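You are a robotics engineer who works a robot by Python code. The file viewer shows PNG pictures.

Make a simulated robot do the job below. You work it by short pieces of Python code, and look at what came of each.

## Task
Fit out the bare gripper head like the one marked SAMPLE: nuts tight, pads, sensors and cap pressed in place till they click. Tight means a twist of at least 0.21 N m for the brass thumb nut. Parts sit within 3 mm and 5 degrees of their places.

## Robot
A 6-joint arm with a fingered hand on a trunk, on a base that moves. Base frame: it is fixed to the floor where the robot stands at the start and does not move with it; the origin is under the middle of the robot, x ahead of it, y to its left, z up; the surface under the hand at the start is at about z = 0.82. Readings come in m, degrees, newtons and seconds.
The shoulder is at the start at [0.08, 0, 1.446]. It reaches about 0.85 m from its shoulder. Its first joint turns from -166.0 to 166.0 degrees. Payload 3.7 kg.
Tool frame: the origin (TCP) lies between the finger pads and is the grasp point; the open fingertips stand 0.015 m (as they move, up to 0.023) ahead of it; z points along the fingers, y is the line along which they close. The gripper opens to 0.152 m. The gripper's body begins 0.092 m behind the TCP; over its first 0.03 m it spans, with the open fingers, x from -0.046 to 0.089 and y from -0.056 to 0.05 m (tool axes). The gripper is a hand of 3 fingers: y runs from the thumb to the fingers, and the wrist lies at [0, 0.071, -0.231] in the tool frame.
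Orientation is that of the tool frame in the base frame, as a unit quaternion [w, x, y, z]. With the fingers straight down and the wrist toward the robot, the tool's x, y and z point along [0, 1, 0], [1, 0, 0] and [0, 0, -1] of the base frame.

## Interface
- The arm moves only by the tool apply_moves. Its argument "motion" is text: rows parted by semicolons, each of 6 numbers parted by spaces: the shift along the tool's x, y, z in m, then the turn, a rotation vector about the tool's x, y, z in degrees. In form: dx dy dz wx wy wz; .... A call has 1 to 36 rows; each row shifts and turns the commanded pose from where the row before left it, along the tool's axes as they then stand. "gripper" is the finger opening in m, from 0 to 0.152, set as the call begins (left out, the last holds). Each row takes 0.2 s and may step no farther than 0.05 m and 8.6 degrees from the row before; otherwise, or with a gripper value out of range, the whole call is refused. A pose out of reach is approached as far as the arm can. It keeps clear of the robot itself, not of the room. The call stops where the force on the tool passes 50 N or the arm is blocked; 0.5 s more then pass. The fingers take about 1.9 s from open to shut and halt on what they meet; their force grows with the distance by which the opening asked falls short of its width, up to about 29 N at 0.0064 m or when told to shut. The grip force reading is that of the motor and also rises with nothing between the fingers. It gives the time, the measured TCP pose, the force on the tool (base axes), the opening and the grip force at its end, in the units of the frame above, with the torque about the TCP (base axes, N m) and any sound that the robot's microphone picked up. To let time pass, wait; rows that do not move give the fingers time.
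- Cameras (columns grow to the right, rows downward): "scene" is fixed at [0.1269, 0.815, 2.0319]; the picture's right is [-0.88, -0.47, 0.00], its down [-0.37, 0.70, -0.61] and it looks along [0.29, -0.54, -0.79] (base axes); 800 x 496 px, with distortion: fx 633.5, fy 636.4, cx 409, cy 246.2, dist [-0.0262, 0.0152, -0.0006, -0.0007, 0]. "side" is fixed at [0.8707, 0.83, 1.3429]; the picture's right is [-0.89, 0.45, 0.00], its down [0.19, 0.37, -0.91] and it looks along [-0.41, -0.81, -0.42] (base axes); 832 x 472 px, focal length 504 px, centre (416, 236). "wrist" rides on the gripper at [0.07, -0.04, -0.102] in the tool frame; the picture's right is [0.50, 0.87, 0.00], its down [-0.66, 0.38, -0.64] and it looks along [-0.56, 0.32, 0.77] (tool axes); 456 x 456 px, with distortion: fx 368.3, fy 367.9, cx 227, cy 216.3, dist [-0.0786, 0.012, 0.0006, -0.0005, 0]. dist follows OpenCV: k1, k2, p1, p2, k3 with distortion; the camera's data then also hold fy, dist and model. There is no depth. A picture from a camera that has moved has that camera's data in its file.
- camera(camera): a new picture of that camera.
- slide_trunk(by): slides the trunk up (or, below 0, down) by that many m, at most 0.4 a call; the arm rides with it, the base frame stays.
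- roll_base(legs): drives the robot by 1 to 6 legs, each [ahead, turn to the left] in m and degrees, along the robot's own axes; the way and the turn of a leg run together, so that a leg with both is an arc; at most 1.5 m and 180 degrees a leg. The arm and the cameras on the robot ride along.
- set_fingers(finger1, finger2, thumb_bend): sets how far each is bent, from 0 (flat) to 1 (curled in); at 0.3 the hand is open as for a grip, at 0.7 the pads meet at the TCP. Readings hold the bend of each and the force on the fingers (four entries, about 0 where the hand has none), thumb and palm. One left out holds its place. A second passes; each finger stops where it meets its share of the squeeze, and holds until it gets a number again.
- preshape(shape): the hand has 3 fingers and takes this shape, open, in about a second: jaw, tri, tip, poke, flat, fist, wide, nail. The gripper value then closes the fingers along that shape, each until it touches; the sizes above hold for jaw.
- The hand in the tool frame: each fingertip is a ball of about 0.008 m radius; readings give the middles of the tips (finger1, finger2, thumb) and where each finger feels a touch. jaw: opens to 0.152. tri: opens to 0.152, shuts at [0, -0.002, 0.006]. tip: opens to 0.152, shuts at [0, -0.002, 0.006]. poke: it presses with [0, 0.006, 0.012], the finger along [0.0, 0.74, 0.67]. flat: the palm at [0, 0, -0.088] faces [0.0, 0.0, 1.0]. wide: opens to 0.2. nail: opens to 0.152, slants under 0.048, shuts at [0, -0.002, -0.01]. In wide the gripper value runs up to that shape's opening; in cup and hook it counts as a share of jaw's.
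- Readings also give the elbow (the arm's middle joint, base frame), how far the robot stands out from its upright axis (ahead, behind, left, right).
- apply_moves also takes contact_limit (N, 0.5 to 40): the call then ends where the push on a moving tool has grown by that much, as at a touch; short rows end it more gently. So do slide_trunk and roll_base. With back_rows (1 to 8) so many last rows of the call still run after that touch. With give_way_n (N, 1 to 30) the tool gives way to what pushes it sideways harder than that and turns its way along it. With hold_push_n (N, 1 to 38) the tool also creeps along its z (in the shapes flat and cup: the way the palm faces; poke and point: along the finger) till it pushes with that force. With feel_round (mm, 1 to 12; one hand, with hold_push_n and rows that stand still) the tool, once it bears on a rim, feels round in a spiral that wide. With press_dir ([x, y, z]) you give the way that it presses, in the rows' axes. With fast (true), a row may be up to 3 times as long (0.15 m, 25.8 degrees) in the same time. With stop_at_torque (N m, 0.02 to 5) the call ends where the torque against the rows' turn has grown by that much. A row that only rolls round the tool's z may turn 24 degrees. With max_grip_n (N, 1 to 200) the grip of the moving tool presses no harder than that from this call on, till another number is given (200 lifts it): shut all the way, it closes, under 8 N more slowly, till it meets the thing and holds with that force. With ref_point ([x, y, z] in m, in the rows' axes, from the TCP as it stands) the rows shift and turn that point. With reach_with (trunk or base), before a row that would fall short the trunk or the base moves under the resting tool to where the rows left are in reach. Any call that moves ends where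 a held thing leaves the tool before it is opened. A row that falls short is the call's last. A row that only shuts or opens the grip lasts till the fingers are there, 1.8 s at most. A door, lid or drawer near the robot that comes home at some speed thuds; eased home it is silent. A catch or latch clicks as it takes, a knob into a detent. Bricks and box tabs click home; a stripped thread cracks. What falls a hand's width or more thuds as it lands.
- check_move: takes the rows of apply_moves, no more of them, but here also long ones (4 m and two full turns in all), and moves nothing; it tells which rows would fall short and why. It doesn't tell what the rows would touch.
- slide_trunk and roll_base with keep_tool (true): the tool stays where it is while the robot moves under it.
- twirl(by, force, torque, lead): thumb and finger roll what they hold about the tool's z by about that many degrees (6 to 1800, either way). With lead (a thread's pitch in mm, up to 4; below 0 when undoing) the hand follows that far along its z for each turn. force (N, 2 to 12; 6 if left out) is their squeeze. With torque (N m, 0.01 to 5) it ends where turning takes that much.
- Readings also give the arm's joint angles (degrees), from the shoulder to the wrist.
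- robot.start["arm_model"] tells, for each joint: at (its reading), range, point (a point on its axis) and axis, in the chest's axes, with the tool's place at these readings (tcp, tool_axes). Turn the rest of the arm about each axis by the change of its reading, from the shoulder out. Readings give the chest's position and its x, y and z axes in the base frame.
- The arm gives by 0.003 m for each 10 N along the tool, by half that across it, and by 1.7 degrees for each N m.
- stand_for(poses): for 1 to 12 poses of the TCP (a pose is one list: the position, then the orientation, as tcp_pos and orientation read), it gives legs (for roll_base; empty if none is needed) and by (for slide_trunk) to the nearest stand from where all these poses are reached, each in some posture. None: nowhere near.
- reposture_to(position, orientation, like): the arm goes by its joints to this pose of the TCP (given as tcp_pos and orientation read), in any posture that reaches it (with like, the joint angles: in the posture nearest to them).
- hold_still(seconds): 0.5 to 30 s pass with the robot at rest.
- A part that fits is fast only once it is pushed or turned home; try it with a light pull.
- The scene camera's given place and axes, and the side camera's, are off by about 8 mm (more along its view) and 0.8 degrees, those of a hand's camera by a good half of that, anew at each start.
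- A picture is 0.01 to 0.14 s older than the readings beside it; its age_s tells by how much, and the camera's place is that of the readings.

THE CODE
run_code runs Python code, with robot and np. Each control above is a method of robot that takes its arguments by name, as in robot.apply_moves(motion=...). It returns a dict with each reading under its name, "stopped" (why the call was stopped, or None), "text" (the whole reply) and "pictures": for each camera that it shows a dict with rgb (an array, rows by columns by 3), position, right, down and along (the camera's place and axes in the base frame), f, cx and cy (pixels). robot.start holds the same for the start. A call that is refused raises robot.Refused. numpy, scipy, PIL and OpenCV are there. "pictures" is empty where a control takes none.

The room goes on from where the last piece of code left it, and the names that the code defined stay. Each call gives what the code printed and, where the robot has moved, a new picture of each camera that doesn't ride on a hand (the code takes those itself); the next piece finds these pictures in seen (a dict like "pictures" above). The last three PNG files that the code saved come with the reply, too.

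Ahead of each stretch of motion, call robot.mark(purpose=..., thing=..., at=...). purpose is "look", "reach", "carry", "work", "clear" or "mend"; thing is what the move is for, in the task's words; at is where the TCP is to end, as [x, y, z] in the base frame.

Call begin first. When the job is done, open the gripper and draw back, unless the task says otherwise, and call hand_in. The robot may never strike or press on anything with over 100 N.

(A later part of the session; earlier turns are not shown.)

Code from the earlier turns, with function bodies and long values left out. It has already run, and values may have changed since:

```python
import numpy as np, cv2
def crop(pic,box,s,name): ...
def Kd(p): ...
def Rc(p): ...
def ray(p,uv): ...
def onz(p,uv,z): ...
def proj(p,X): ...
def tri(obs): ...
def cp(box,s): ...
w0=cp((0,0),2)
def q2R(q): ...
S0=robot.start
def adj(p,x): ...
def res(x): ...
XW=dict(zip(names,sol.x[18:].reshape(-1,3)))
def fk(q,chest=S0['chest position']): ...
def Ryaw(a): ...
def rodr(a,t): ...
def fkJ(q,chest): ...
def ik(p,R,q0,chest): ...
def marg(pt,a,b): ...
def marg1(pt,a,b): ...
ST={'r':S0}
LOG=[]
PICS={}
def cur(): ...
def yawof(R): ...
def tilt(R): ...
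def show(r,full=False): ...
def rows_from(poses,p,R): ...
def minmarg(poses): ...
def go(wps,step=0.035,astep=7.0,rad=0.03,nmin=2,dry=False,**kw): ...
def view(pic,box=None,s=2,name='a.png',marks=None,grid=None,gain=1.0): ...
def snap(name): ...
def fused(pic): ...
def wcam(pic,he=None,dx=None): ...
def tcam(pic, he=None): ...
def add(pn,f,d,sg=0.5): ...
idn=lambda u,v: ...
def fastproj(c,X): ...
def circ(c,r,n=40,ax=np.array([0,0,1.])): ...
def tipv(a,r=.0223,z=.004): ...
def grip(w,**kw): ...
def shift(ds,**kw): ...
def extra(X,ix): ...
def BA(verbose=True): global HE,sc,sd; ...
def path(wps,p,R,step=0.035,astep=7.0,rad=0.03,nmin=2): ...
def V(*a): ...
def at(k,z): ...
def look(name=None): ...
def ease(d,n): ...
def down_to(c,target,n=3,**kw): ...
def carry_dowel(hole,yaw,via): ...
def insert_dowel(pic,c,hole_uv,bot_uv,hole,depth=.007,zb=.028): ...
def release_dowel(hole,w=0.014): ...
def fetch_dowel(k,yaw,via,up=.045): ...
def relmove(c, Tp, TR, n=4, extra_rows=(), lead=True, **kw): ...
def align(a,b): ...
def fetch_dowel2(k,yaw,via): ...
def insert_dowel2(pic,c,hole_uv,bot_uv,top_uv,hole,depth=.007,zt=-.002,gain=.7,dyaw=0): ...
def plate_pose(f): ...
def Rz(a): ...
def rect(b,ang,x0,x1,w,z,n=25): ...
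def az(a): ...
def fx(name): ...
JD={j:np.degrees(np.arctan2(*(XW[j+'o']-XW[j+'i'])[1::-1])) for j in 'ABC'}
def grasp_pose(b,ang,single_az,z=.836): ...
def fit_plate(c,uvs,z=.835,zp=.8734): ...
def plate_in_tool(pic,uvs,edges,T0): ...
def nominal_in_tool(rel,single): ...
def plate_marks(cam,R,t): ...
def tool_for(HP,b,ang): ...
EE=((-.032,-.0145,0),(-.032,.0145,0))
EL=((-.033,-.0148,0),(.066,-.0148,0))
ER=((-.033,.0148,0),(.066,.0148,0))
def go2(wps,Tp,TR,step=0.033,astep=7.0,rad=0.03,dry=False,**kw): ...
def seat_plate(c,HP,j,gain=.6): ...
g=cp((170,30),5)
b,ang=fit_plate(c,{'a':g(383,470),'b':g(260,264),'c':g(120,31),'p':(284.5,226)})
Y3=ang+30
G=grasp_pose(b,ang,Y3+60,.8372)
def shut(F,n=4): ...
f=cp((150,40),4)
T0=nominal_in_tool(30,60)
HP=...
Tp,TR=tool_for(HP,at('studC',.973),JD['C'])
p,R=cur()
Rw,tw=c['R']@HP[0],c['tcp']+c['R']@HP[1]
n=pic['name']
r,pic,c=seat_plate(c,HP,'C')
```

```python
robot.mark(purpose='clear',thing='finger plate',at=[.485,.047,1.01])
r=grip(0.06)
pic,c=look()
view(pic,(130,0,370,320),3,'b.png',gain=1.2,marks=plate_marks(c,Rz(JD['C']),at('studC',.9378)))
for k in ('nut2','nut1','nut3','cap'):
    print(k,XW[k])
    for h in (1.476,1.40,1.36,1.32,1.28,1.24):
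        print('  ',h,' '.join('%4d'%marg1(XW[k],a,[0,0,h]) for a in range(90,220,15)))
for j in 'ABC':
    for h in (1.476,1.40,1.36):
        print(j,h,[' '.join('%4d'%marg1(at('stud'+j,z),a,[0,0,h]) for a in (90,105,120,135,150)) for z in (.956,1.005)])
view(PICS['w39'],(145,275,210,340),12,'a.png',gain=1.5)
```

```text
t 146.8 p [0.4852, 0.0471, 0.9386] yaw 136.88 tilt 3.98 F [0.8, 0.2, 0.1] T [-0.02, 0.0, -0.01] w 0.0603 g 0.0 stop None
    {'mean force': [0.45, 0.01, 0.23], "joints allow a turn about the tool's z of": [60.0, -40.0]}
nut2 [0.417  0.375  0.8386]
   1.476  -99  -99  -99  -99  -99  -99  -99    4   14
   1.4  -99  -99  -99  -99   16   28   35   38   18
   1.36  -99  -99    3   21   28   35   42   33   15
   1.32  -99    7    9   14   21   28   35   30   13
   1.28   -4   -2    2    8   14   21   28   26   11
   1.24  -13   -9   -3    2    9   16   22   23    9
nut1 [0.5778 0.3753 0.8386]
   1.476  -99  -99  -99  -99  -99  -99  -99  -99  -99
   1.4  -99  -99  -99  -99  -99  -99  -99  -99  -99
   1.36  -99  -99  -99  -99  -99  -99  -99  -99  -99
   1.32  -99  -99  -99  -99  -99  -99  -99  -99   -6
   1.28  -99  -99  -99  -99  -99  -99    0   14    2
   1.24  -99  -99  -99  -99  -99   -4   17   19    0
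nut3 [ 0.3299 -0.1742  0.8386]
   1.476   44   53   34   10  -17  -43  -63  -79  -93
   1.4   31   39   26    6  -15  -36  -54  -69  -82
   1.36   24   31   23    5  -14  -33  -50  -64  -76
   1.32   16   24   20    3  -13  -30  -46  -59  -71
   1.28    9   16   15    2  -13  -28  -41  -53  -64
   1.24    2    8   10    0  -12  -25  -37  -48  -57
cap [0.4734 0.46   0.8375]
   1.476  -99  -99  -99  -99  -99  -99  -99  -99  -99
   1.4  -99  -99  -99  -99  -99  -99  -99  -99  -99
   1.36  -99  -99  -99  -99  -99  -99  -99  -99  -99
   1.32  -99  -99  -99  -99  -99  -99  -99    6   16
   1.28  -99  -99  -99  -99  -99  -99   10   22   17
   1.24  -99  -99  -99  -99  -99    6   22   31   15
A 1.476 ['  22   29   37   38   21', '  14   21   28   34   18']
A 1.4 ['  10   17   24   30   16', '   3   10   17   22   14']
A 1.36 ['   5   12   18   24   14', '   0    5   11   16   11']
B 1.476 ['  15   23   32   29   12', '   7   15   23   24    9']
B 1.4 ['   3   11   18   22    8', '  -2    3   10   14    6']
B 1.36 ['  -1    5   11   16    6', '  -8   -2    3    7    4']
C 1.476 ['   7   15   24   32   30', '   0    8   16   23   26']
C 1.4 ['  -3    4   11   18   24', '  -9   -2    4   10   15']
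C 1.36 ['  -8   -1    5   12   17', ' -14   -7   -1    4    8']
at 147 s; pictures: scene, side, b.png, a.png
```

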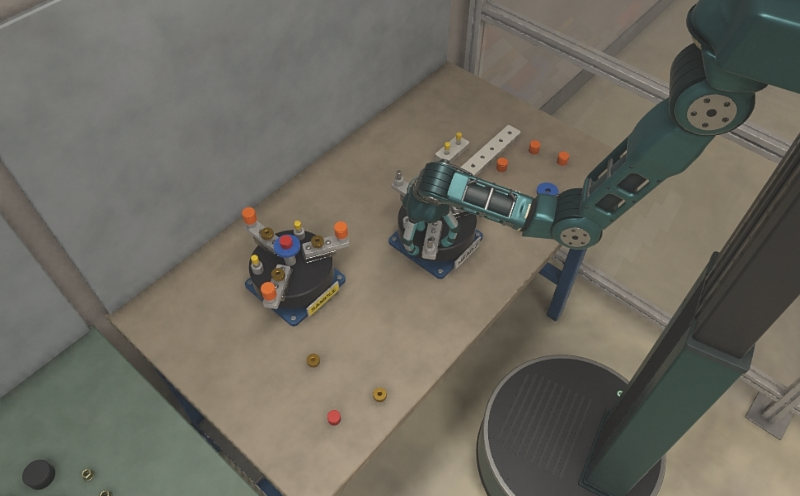

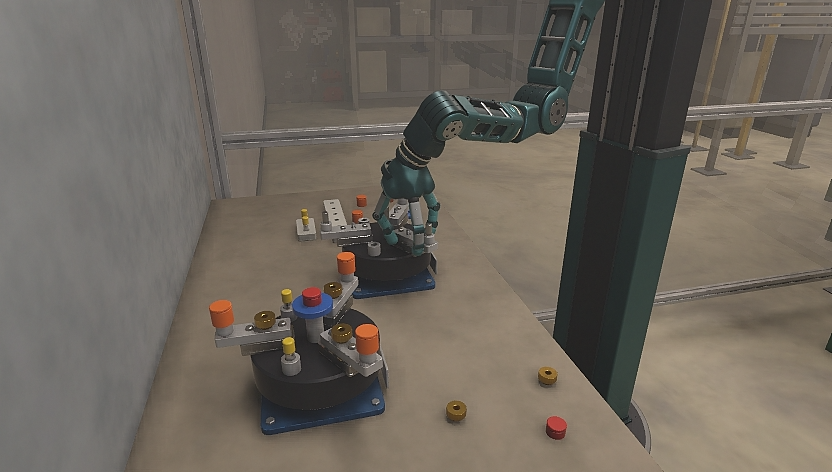

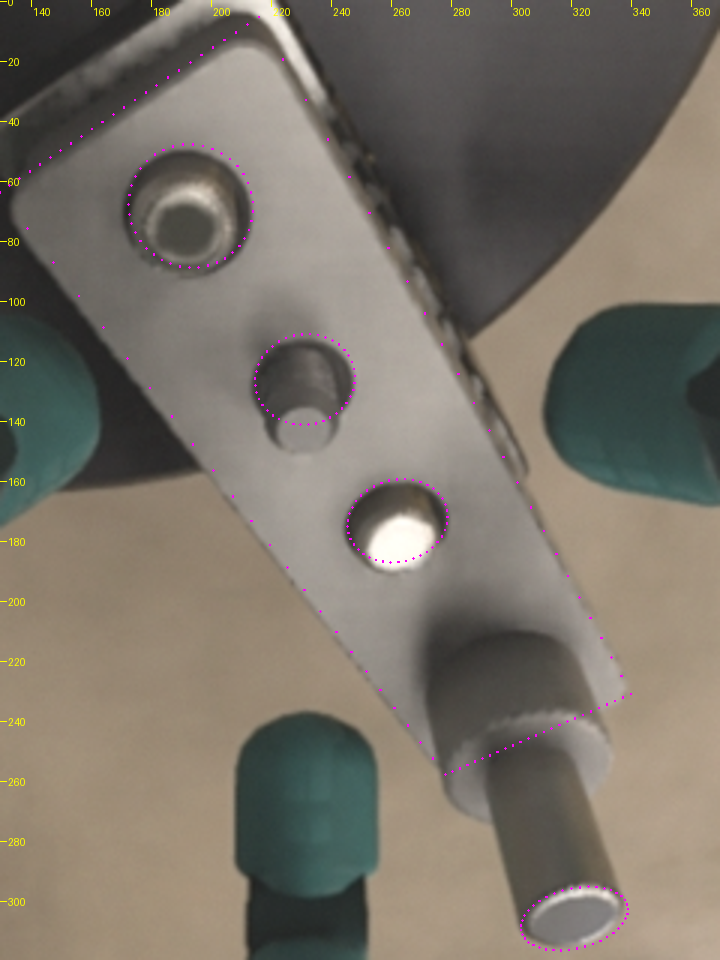

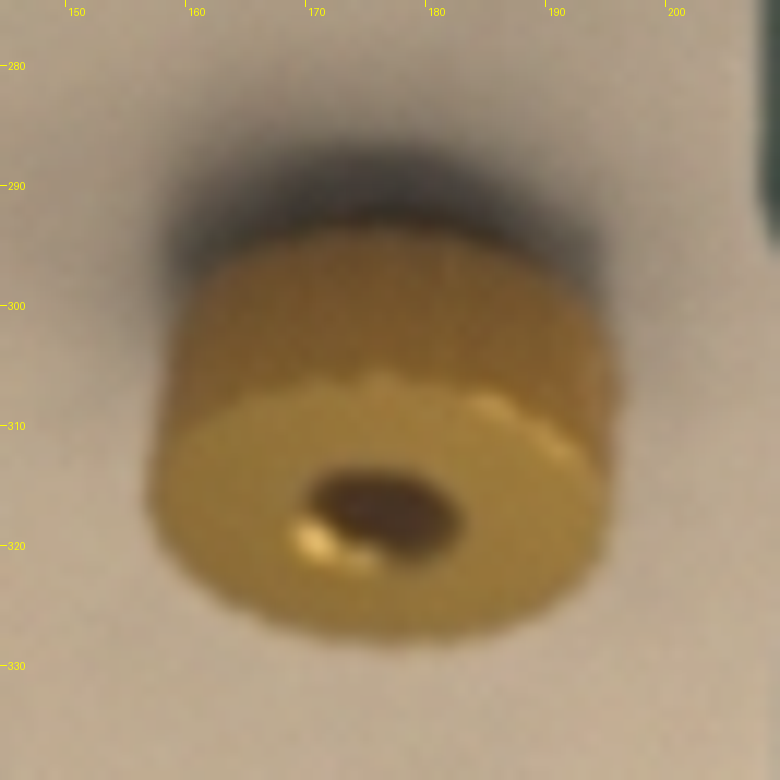

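```python
p,R=cur()
r=go([(p+[0,0,.04],137),(p+[-.01,.03,.075],141)],rad=[.015],step=.025)
r=show(robot.preshape(shape='tip')); print(r['shape'],r['fingertips'])
robot.mark(purpose='reach',thing='brass thumb nut',at=list(XW['nut2']))
r=go([(at('nut2',.972),170)],gripper=0.044)
r=show(robot.slide_trunk(by=-0.092)); print(r['fingertips'])
pic,c=look(); print(pic['name'],XW['nut2']-c['tcp'])
view(pic,name='a.png',marks=[proj(c,circ(XW['nut2'],.014)),proj(c,circ(XW['cap'],.013))],gain=1.1)
view(pic,(170,70,300,200),6,'b.png',gain=1.1,marks=[proj(c,circ(XW['nut2'],.014)),proj(c,circ(XW['nut2'],.005))])
```

```text
t 148.4 p [0.4732, 0.0782, 1.0158] yaw 141.08 tilt 0.26 F [-0.3, 0.8, 0.5] T [-0.02, 0.01, 0.04] w 0.0597 g 0.0 stop None
    {"joints allow a turn about the tool's z of": [40.0, -40.0]}
t 149.3 p [0.4736, 0.0782, 1.0156] yaw 140.93 tilt 0.16 F [-0.1, 0.9, -0.4] T [-0.01, 0.01, 0.01] w 0.1438 g 0.1 stop None
tip [[0.0725, 0.0423, 0.0061], [-0.0722, 0.0413, 0.0062], [-0.0008, -0.0846, 0.0067]]
t 152.4 p [0.4162, 0.3754, 0.9701] yaw 170.18 tilt 0.26 F [0.6, 0.0, -0.5] T [0.01, 0.0, 0.01] w 0.0438 g 0.0 stop None
    {"joints allow a turn about the tool's z of": [60.0, -50.0]}
t 154.1 p [0.4172, 0.3749, 0.8777] yaw 170.18 tilt 0.26 F [-0.5, 0.4, -0.8] T [0.02, 0.0, -0.01] w 0.0438 g 0.0 stop None
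[[0.0263, 0.015, 0.0059], [-0.0258, 0.0151, 0.0055], [0.0004, -0.0308, 0.0059]]
w58 [ 0.0003  0.0003 -0.0401]
at 154 s; pictures: scene, side, a.png, b.png
```

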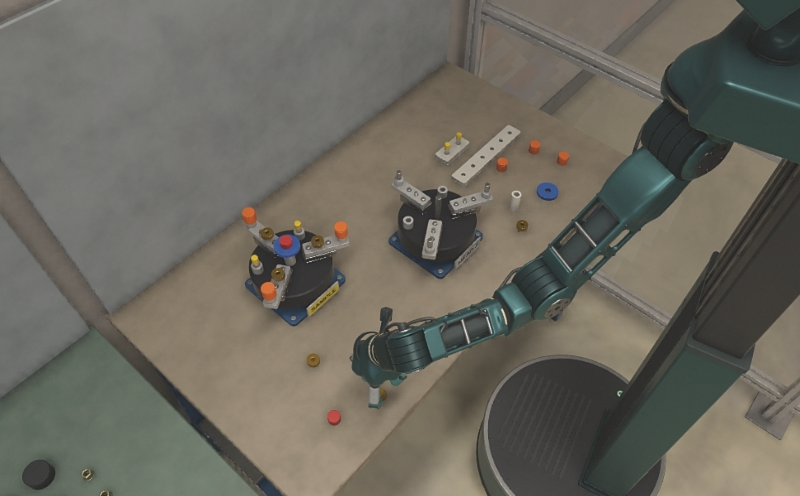

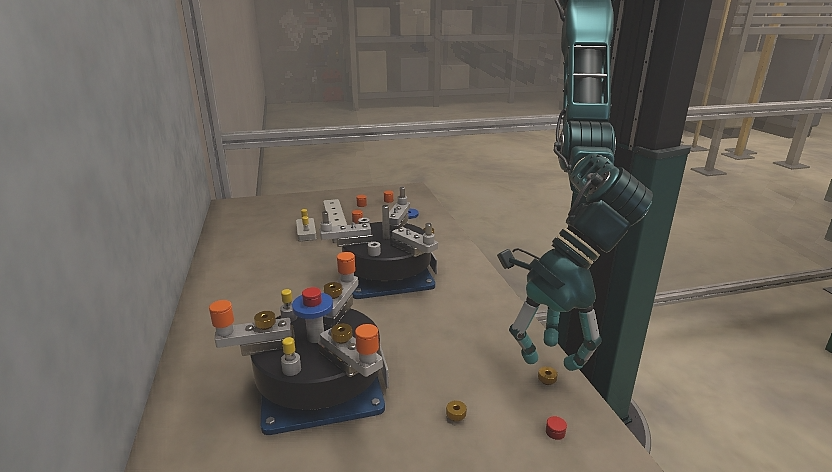

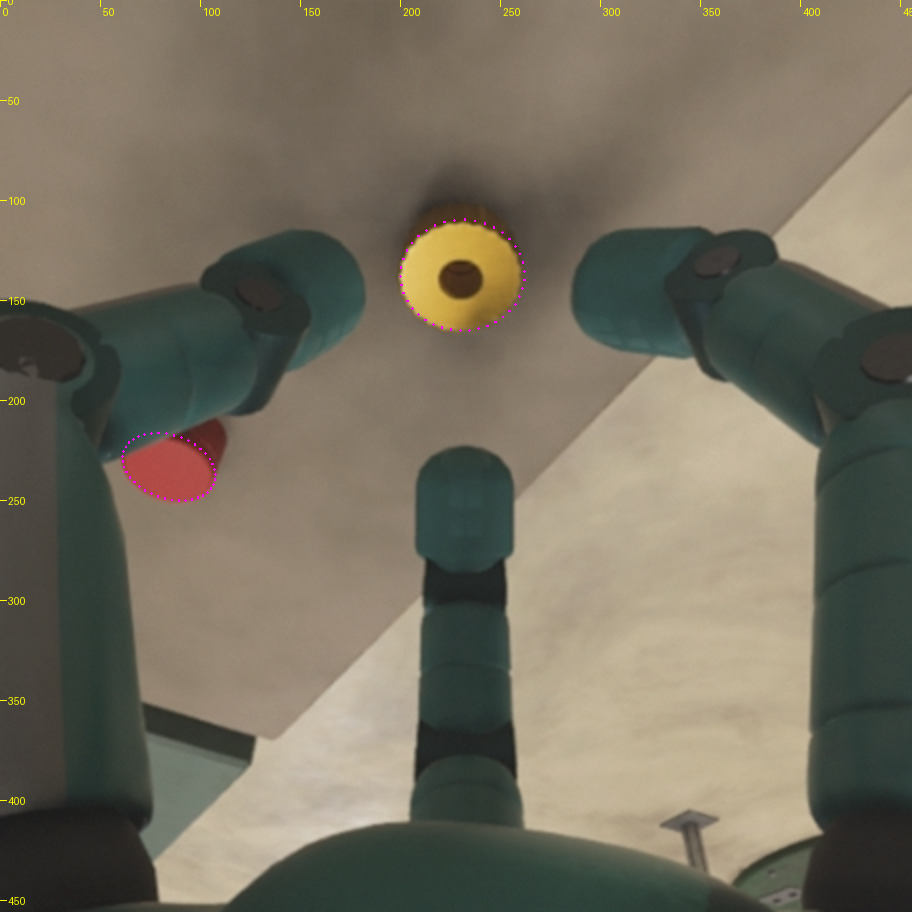

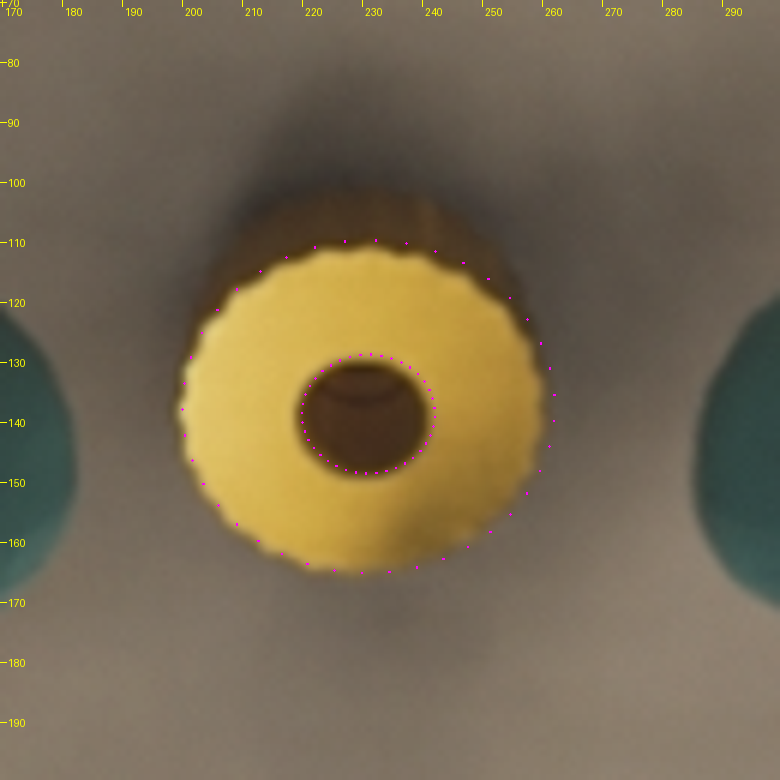

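```python
add(pic['name'],cp((170,70),6),{'nut2':(363,419)},0.3); add(pic['name'],w0,{'cap':(169,468)},1.0)
N=onz(c,cp((170,70),6)(363,419),XW['nut2'][2]); print(N)
r=down_to(c,N+[0,0,.0005],4)
pic0,c0=look(); print(c0['tcp']-N)
r=shut(12,2)
assert r['finger_force']>7
robot.mark(purpose='carry',thing='brass thumb nut',at=list(at('studC',.965)))
r=show(robot.slide_trunk(by=0.06)); print(r['fingertips'])
pic,c=look()
view(pic0,(170,120,300,250),5,'a.png',gain=1.1,marks=[proj(tcam(pic),[0,0,0])])
view(pic,(170,120,300,250),5,'b.png',gain=1.1,marks=[proj(tcam(pic),circ([0,0,0.0005],.0137))])
```

```text
[0.4173 0.3755 0.8386]
t 155.4 p [0.4164, 0.3747, 0.8389] yaw 170.18 tilt 0.26 F [0.0, -0.6, 0.1] T [0.01, 0.0, 0.02] w 0.0438 g 0.1 stop None
    {"joints allow a turn about the tool's z of": [40.0, -50.0]}
[-0.0006 -0.0001  0.    ]
t 156.8 p [0.4164, 0.3745, 0.8387] yaw 170.18 tilt 0.26 F [-0.1, -1.0, 0.1] T [0.0, -0.02, 0.0] w 0.0232 g 8.5 stop None
    {'mean force': [-0.11, 0.07, 0.26], 'touch': [[0.0121, 0.0068, 0.006], [-0.0129, 0.0066, 0.0055], [-0.001, -0.0128, 0.0064]], "joints allow a turn about the tool's z of": [40.0, -50.0]}
[[0.0171, 0.0097, 0.0056], [-0.0182, 0.01, 0.0066], [-0.0001, -0.0198, 0.0056]] [6.7, 7.8, 0.0, 0.0, 8.5, 0.0]
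t 158.1 p [0.4159, 0.3751, 0.8995] yaw 170.18 tilt 0.26 F [0.6, -0.7, -0.3] T [0.0, 0.0, -0.01] w 0.0226 g 11.6 stop None
    {'touch': [[0.0121, 0.0074, 0.0056], [-0.0128, 0.0063, 0.0056], [-0.0009, -0.0124, 0.0052]]}
[[0.0171, 0.0097, 0.0056], [-0.0182, 0.01, 0.0066], [0.0006, -0.018, 0.0059]]
at 158 s; pictures: scene, side, a.png, b.png
```

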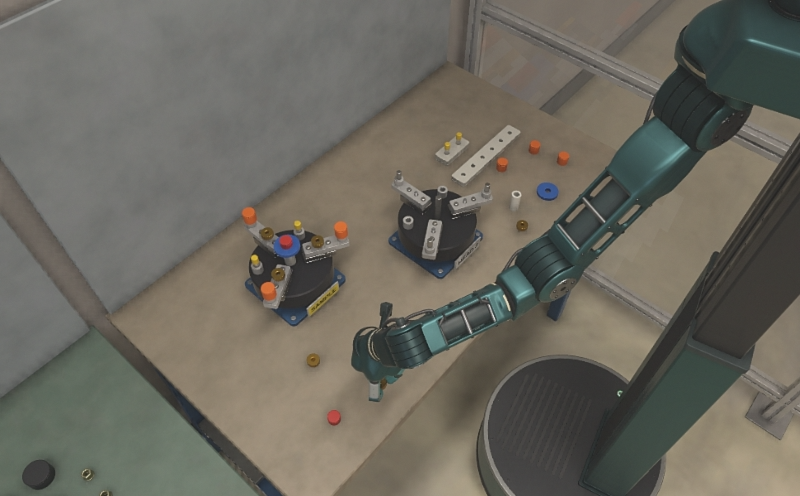

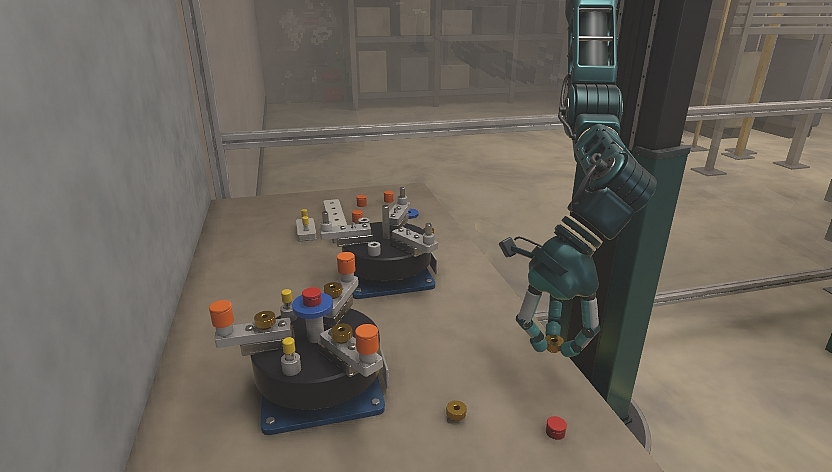

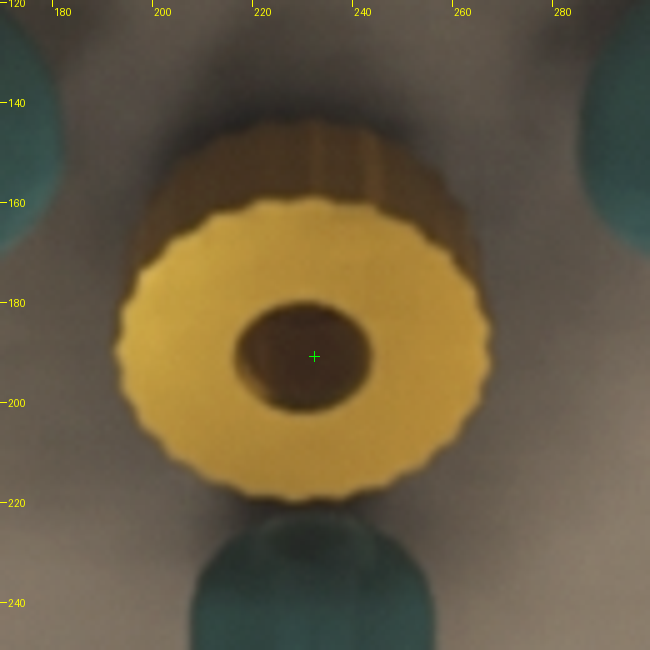

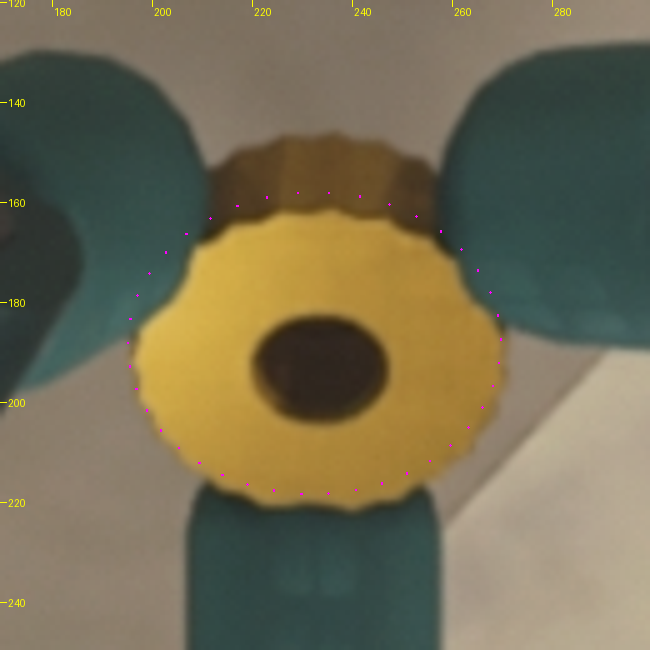

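```python
p,R=cur()
r=go([(V(.43,.22,.985),153),(V(.465,.06,1.012),130),(at('studC',1.008),125),(at('studC',.993),125)],rad=[.05,.03,.01],step=.033)
pic,c=look(); print(pic['name'],XW['studC']-c['tcp'])
view(pic,(170,80,300,230),6,'b.png',gain=1.2,marks=[proj(c,circ(XW['studC'],.0032)),proj(c,circ(at('studC',.9378),.0054))])
```

```text
t 161.8 p [0.4803, 0.0215, 0.991] yaw 125.28 tilt 0.11 F [-0.1, -0.5, -0.7] T [-0.01, 0.01, 0.0] w 0.022 g 8.0 stop None
    {'touch': [[0.0109, 0.0068, 0.0068], [-0.0128, 0.0078, 0.0056], [-0.0006, -0.0133, 0.0051]], "joints allow a turn about the tool's z of": [30.0, -50.0]}
w61 [-0.0003 -0.0001 -0.044 ]
at 162 s; pictures: scene, side, b.png
```

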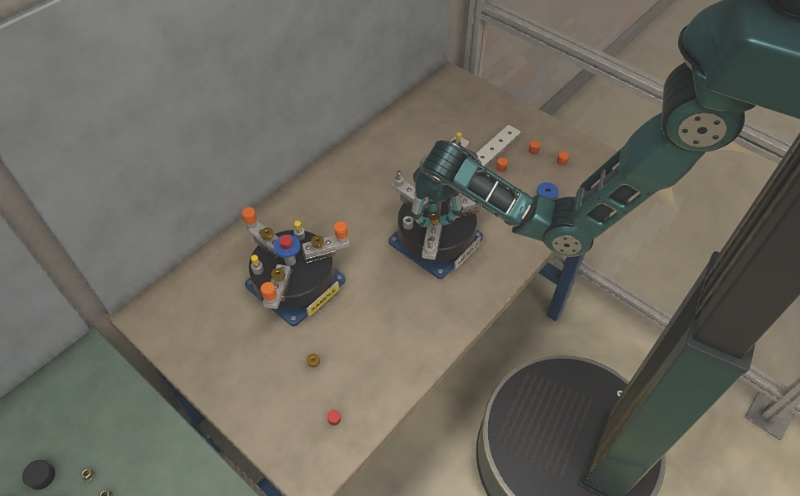

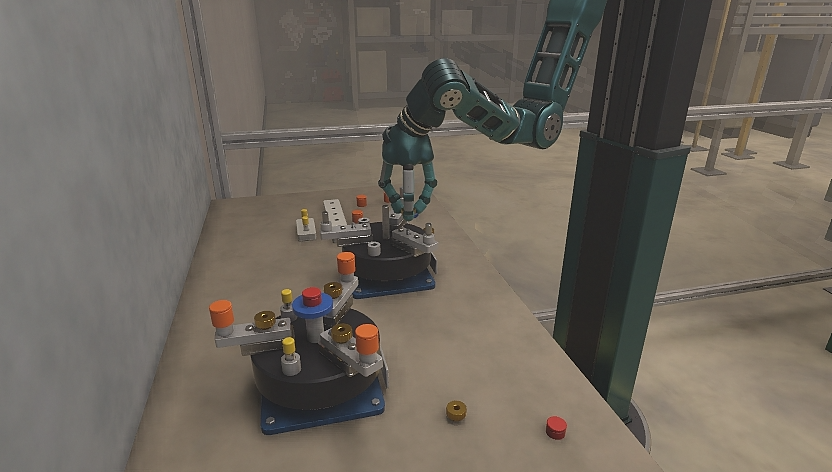

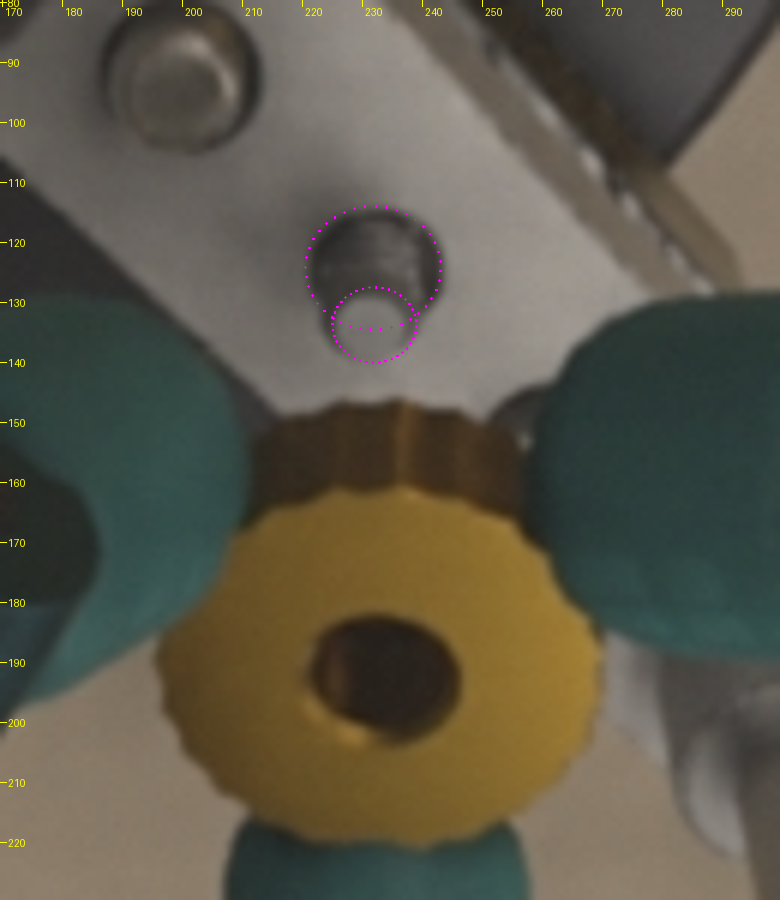

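```python
def set_nut(pic,c,j,stud_uv,nut_uv,zt=-.0003):
    Sd=onz(c,stud_uv,XW['stud'+j][2]); t=onz(tcam(pic),nut_uv,zt); print('nut in tool',t)
    T=Sd-c['R']@(t+[0,0,.0176])+[0,0,.003]; print('offset',T-c['tcp'])
    r=relmove(c,T,c['R'],4,[V(0,0,-.0012)]*10,contact_limit=3); print(r['finger forces']); return r
r=set_nut(pic,c,'C',(231.6,134.3),(232.9,193.3))
pic,c=look(); print(c['tcp'])
view(pic,(170,100,300,250),6,'b.png',gain=1.4,marks=[proj(c,circ(at('studC',.9554),.0137))])
```

```text
nut in tool [-0.0006  0.0006 -0.0003]
offset [-0.0002 -0.0008 -0.0237]
t 165.0 p [0.4801, 0.0203, 0.9597] yaw 125.28 tilt 0.11 F [0.5, -0.3, -1.8] T [-0.03, -0.05, 0.01] w 0.0226 g 8.5 stop stopped in row 12: the force on the tool changed by as much as was asked; the commanded pose now lies on the row's line, as far along as the tool got
    {'touch': [[0.0123, 0.007, 0.0059], [-0.0125, 0.0066, 0.0061], [-0.0003, -0.0137, 0.0066]], "joints allow a turn about the tool's z of": [30.0, -50.0], 'stopped in row 12': "the force on the tool changed by as much as was asked; the commanded pose now lies on the row's line, as far along as the tool got"}
[5.9, 8.7, 0.0, 0.1, 9.5, 0.0]
[0.4804 0.0206 0.9594]
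at 165 s; pictures: scene, side, b.png
```

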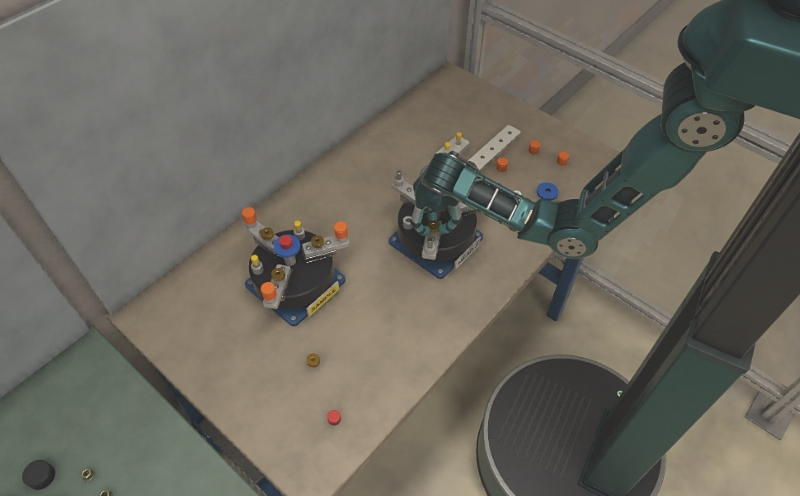

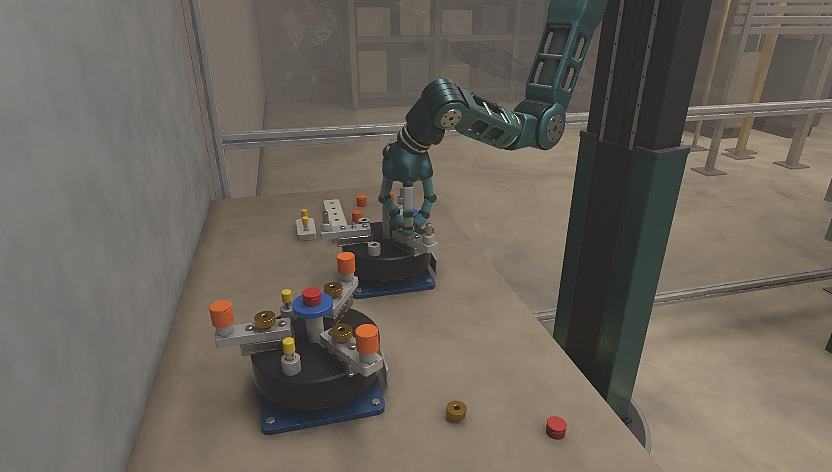

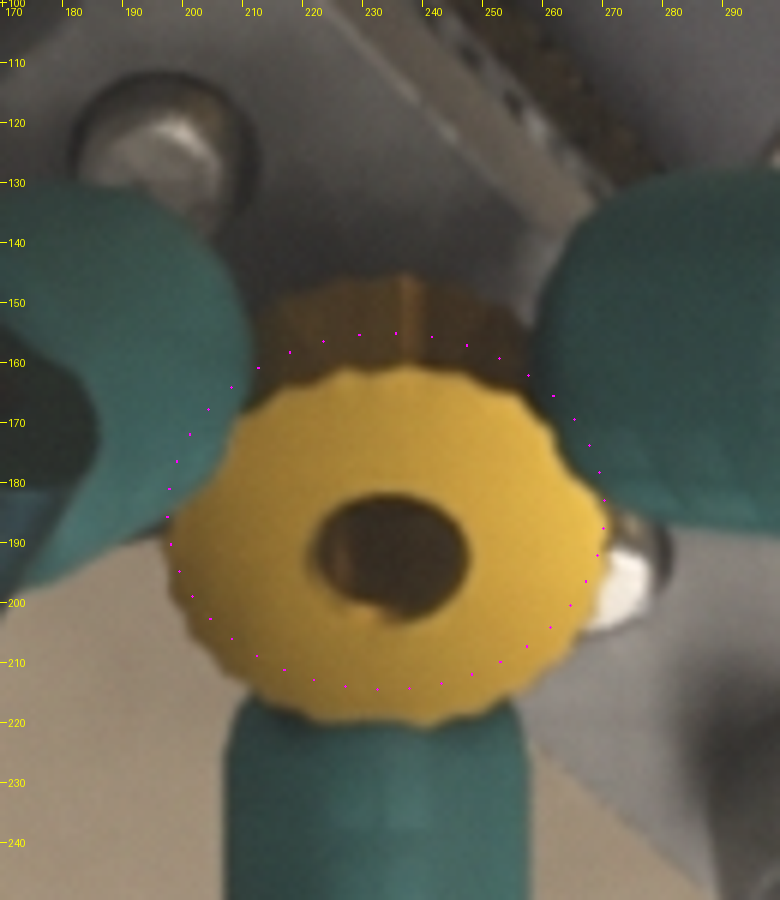

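```python
robot.mark(purpose='work',thing='brass thumb nut',at=list(at('studC',.956)))
r=show(robot.twirl(by=360,force=6,torque=0.28,lead=1.25)); print(r['text'])
pic,c=look(); print(c['tcp'])
view(pic,(170,100,300,250),6,'b.png',gain=1.4,marks=[proj(c,circ(at('studC',.9554),.0137))])
```

```text
t 226.0 p [0.4803, 0.0211, 0.9558] yaw 114.37 tilt 0.87 F [0.0, -0.1, 0.1] T [0.02, 0.02, 0.02] w 0.0302 g 0.0 stop None
    {'mean force': [-0.16, 0.14, 0.35], 'fingers rolled': 290.0, 'strokes': 9}
time_s: 226.0
tcp_pos: [0.4803, 0.0211, 0.9558]
orientation: [0.007, -0.211, 0.977, 0.003]
ft_force: [0.0, -0.1, 0.1]
mean force: [-0.16, 0.14, 0.35]
torque: [0.02, 0.02, 0.02]
width: 0.0302
finger_force: 0.0
shape: tip
bend: [0.62, 0.61, 0.62]
finger forces: [0.0, 0.0, 0.0, 0.0, 0.0, 0.1]
fingertips: [[0.0205, 0.0117, 0.0056], [-0.021, 0.0119, 0.0075], [-0.0006, -0.0245, 0.0058]]
joint angles: [-12.7, 14.9, 0.0, 96.8, -39.1, -98.8, -112.2]
elbow: [0.1997, 0.027, 1.1238]
trunk travel left (down, up): [-0.805, 0.035]
robot x, y, heading: [0.002, -0.0005, 0.1]
stands out: [0.531, 0.268, 0.304, 0.304]
chest position: [0.0002, -0.0004, 1.4445]
chest axes: [[1.0, 0.0, 0.0], [0.0, 1.0, 0.0], [0.0, 0.0, 1.0]]
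fingers rolled: 290.0
strokes: 9
[0.4805 0.0215 0.957 ]
at 226 s; pictures: scene, side, b.png
```

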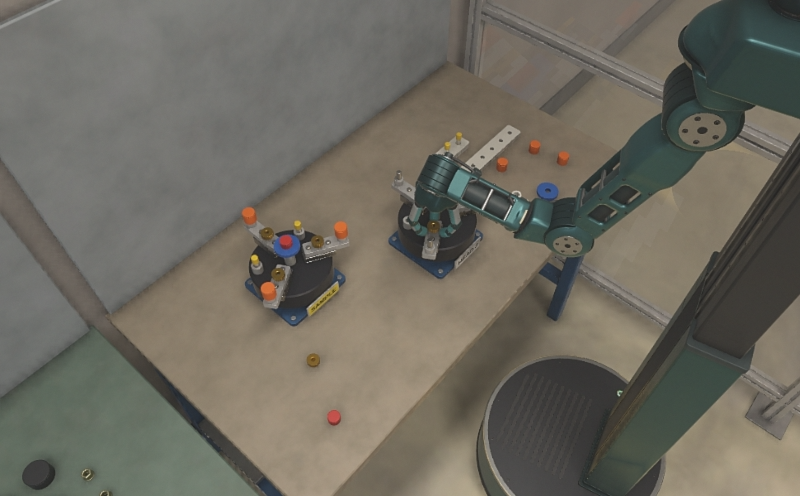

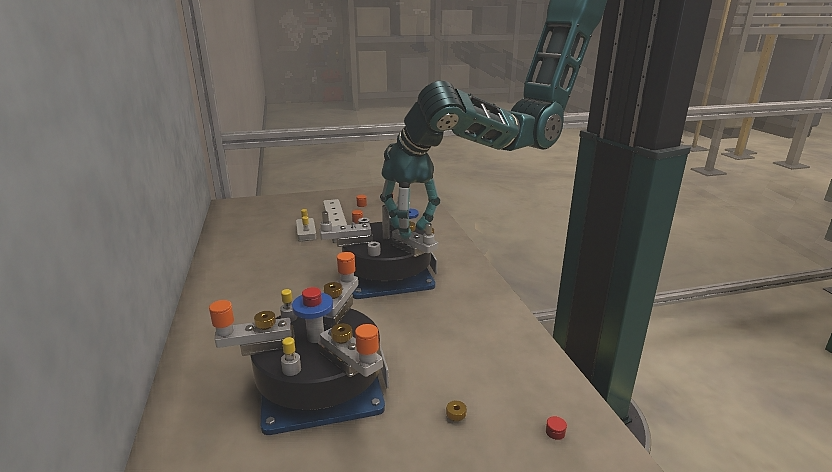

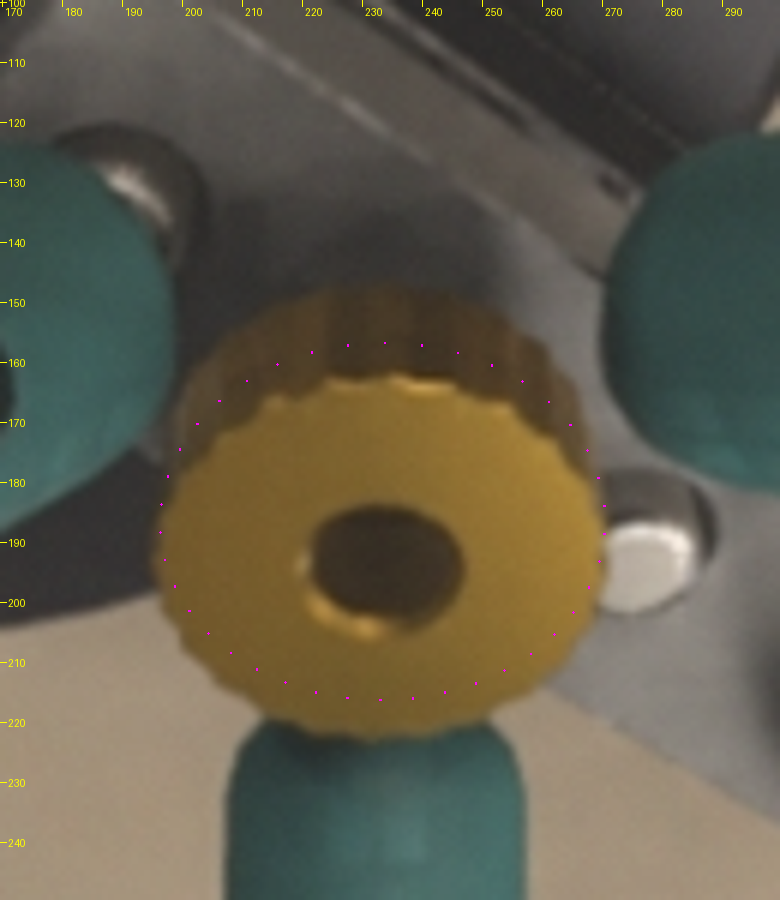

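```python
def nut_height(c,uv,j):
    o,v=ray(c,uv); A=np.c_[v,-V(0,0,1)]; B=at('stud'+j,0)-o; s=np.linalg.lstsq(A,B,rcond=None)[0]; return s[1],np.linalg.norm(A@s-B)
print(nut_height(wcam(PICS['w62']),cp((170,100),6)(387,557),'C'),nut_height(c,cp((170,100),6)(381,570),'C'))
def fpose():
    pic=dict(robot.camera(camera='wrist')['pictures']['wrist']); pic['tcp'],pic['R']=cur(); pic['rd']=dict(LOG[-1]); return wcam(pic)
def back_stroke(j,z,Y,w=0.033,first=False):
    c=fpose(); p,R=c['tcp'],c['R']; d=at('stud'+j,z)-p; y0=yawof(R)
    if first:
        ps=path([(at('stud'+j,z),Y)],p,R,step=.01,astep=8.0); m=rows_from(ps,p,R)
        return show(robot.apply_moves(motion=m,gripper=w))
    a=(y0-Y); dt=R.T@d
    rows=['0 0 0 0 0 0']+['0 0 0 0 0 %.2f'%(a*x) for x in (.27,.38,.35)]
    if np.linalg.norm(d)>.0009:
        dt=Ryaw(Y).T@d; rows.append('%.5f %.5f %.5f 0 0 0'%tuple(dt))
    return show(robot.apply_moves(motion=';'.join(rows),gripper=w))
def turn_stroke(deg=56,F=12,tq=0.12,n=4):
    rows=['0 0 0 0 0 0']+['0 0 0 0 0 %.2f'%(deg/n)]*n
    return show(robot.apply_moves(motion=';'.join(rows),gripper=0.0,max_grip_n=F,stop_at_torque=tq))
print(minmarg([(at('studC',.9585),Ryaw(a)) for a in (148,130,110,92)]))
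r=back_stroke('C',.9585,148,first=True)
pic,c=look(); view(pic,(170,100,300,250),5,'a.png',gain=1.4,marks=[proj(c,circ(at('studC',.9554),.0137))])
r=turn_stroke(); print(r['finger forces'],r['fingertips'])
pic,c=look(); print(c['tcp']); view(pic,(170,100,300,250),5,'b.png',gain=1.4,marks=[proj(c,circ(at('studC',.9554),.0137))])
```

```text
(np.float64(0.9590191163980339), np.float64(1.1991459062062089e-05)) (np.float64(0.9591168999119534), np.float64(0.00012444915481955616))
[30, 24, 13, 3]
t 227.7 p [0.4808, 0.0216, 0.9574] yaw 148.00 tilt 0.11 F [0.1, -0.3, 0.3] T [-0.02, -0.02, -0.02] w 0.0317 g 0.2 stop None
    {"joints allow a turn about the tool's z of": [60.0, -20.0]}
t 229.8 p [0.4809, 0.0221, 0.9584] yaw 91.95 tilt 0.34 F [2.5, 0.4, -0.3] T [0.02, 0.0, 0.04] w 0.0241 g 12.7 stop None
    {'touch': [[0.0124, 0.0055, 0.0064], [-0.011, 0.0075, 0.006], [0.0012, -0.0134, 0.0069]], "joints allow a turn about the tool's z of": [0.0, -80.0]}
[10.4, 11.2, 0.1, 0.0, 10.4, 0.0] [[0.0163, 0.0099, 0.0054], [-0.0168, 0.0087, 0.0058], [-0.0001, -0.0206, 0.0064]]
[0.4811 0.0223 0.958 ]
at 230 s; pictures: scene, side, a.png, b.png
```

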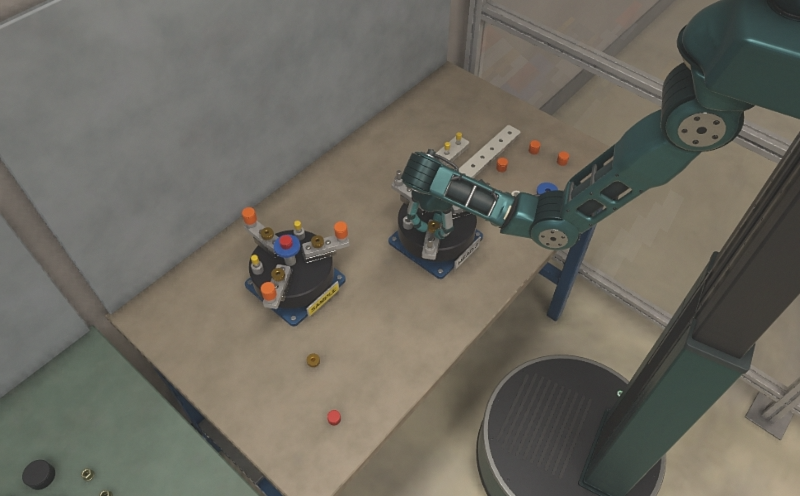

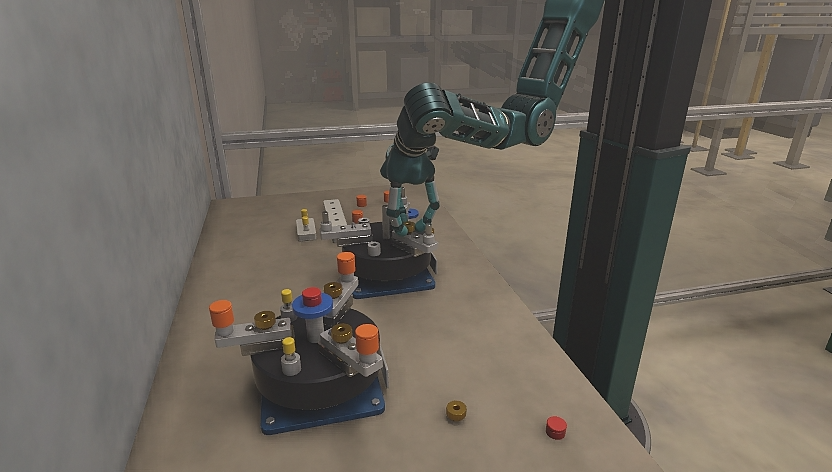

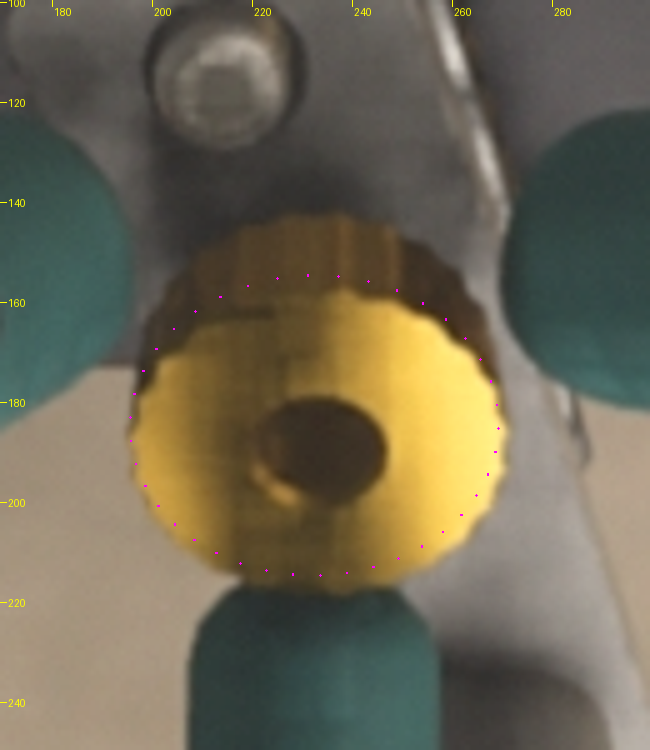

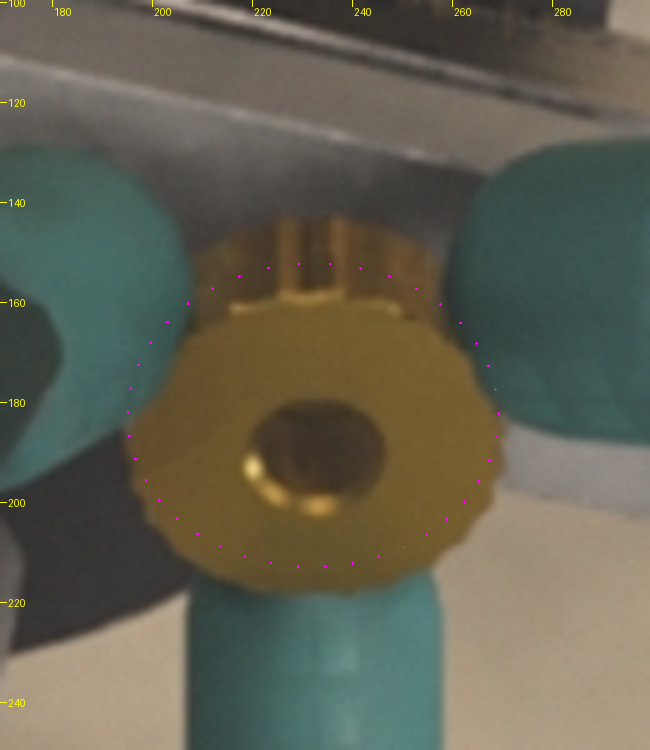

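```python
def nut_centre(pic):
    a=pic['rgb'].astype(float); x0,y0=185,150; s=a[y0:240,x0:285]
    m=((s[...,0]-s[...,2])>0.42*s[...,0])&(s[...,0]>45)
    m=cv2.morphologyEx(m.astype(np.uint8),cv2.MORPH_CLOSE,np.ones((5,5)))
    col=m[:,42:53].sum(1)>5; yb=np.where(col)[0].max()+y0+.5
    return yb
def run_nut(j,z,Y0,deg,nmax,F=12,tq=.12):
    for i in range(nmax):
        r=back_stroke(j,z,Y0)
        pic,c=look(); yb=nut_centre(pic)
        pb=[proj(c,circ(at('stud'+j,h),.0137,90))[:,1].max() for h in (.955,.960)]
        print('   nut top ~ %.4f'%np.interp(yb,[pb[0]-(pb[1]-pb[0]),pb[1]+(pb[1]-pb[0])],[.95,.965]))
        r=turn_stroke(deg,F,tq)
        if r['stopped'] or abs(r['torque'][2])>tq or np.linalg.norm(r['ft_force'])>8: break
    return r
_show=show
def show(r,full=False):
    if 'tcp_pos' in r: ST['r']=r
    LOG.append({k:v for k,v in r.items() if k!='pictures'})
    R=q2R(r['orientation'])
    print('t',r['time_s'],'p',r['tcp_pos'],'yaw %.1f tilt %.1f'%(yawof(R),tilt(R)),'F',r['ft_force'],'T',r['torque'],'w',r['width'],'g',r['finger_force'],'stop',r['stopped'])
    ex=[k for k in r if k not in S0 and not k.startswith(('joints allow','stopped in','mean force')) and (k!='touch' or full)]
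    if ex: print('   ',{k:r[k] for k in ex})
    return r
r=run_nut('C',.958,148,56,8)
pic,c=look(); print(c['tcp']); view(pic,(170,100,300,250),5,'b.png',gain=1.4,marks=[proj(c,circ(at('studC',.9554),.0137))])
```

```text
t 232.1 p [0.4786, 0.0216, 0.9587] yaw 148.2 tilt 0.1 F [-0.2, 0.0, -0.4] T [0.02, 0.01, 0.0] w 0.0317 g 0.0 stop None
   nut top ~ 0.9575
t 233.8 p [0.4801, 0.0214, 0.9577] yaw 91.9 tilt 0.2 F [-0.8, 2.5, 0.2] T [0.01, 0.0, 0.04] w 0.0224 g 8.0 stop None
t 235.9 p [0.4795, 0.0202, 0.9578] yaw 148.5 tilt 0.1 F [0.3, 0.2, -0.4] T [0.01, -0.03, 0.0] w 0.0327 g 0.1 stop None
   nut top ~ 0.9574
t 238.4 p [0.4793, 0.0203, 0.9573] yaw 92.3 tilt 0.3 F [-1.1, 1.4, 0.7] T [0.0, -0.01, 0.04] w 0.0241 g 12.1 stop None
t 241.1 p [0.4792, 0.0196, 0.9581] yaw 147.9 tilt 0.2 F [0.3, 0.4, 0.6] T [0.03, 0.01, -0.01] w 0.0313 g 0.0 stop None
   nut top ~ 0.9571
t 242.9 p [0.4785, 0.0208, 0.9584] yaw 91.8 tilt 0.3 F [-0.2, 2.4, 0.4] T [-0.02, 0.02, 0.05] w 0.0216 g 11.9 stop None
t 245.1 p [0.4813, 0.022, 0.9592] yaw 148.3 tilt 0.3 F [-0.3, -0.1, 0.7] T [0.0, -0.03, 0.0] w 0.034 g 0.1 stop None
   nut top ~ 0.9582
t 247.2 p [0.482, 0.0205, 0.9574] yaw 91.8 tilt 0.2 F [0.4, -0.7, 1.1] T [-0.01, 0.04, 0.05] w 0.0247 g 8.8 stop None
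t 249.2 p [0.4795, 0.0213, 0.9585] yaw 148.2 tilt 0.3 F [0.2, 0.2, 0.5] T [-0.01, 0.0, 0.02] w 0.0333 g 0.0 stop None
   nut top ~ 0.9574
t 251.4 p [0.4794, 0.021, 0.958] yaw 92.1 tilt 0.4 F [1.2, 0.0, -0.1] T [-0.04, -0.01, 0.01] w 0.0249 g 12.1 stop None
t 253.3 p [0.4802, 0.0221, 0.9591] yaw 148.7 tilt 0.2 F [-0.4, 0.2, 0.1] T [-0.04, 0.0, -0.01] w 0.0334 g 0.1 stop None
   nut top ~ 0.9578
t 255.0 p [0.4809, 0.0219, 0.9581] yaw 92.2 tilt 0.4 F [1.8, 0.1, -0.4] T [-0.05, -0.02, 0.05] w 0.0246 g 10.3 stop None
t 256.9 p [0.4806, 0.0218, 0.9583] yaw 148.3 tilt 0.0 F [1.2, -0.5, -0.6] T [-0.01, -0.03, 0.04] w 0.0321 g 0.0 stop None
   nut top ~ 0.9569
t 259.0 p [0.4814, 0.0221, 0.9578] yaw 92.1 tilt 0.4 F [1.3, -0.9, -0.2] T [0.0, -0.05, 0.02] w 0.0254 g 11.7 stop None
t 260.9 p [0.4792, 0.021, 0.9566] yaw 148.3 tilt 0.1 F [0.4, 0.3, 0.2] T [0.01, 0.02, 0.03] w 0.0315 g 0.1 stop None
   nut top ~ 0.9562
t 262.6 p [0.4786, 0.0234, 0.9557] yaw 91.9 tilt 0.2 F [2.0, 1.7, -1.1] T [0.0, -0.04, 0.06] w 0.0222 g 11.8 stop None
[0.4796 0.0232 0.9571]
at 263 s; pictures: scene, side, b.png
```

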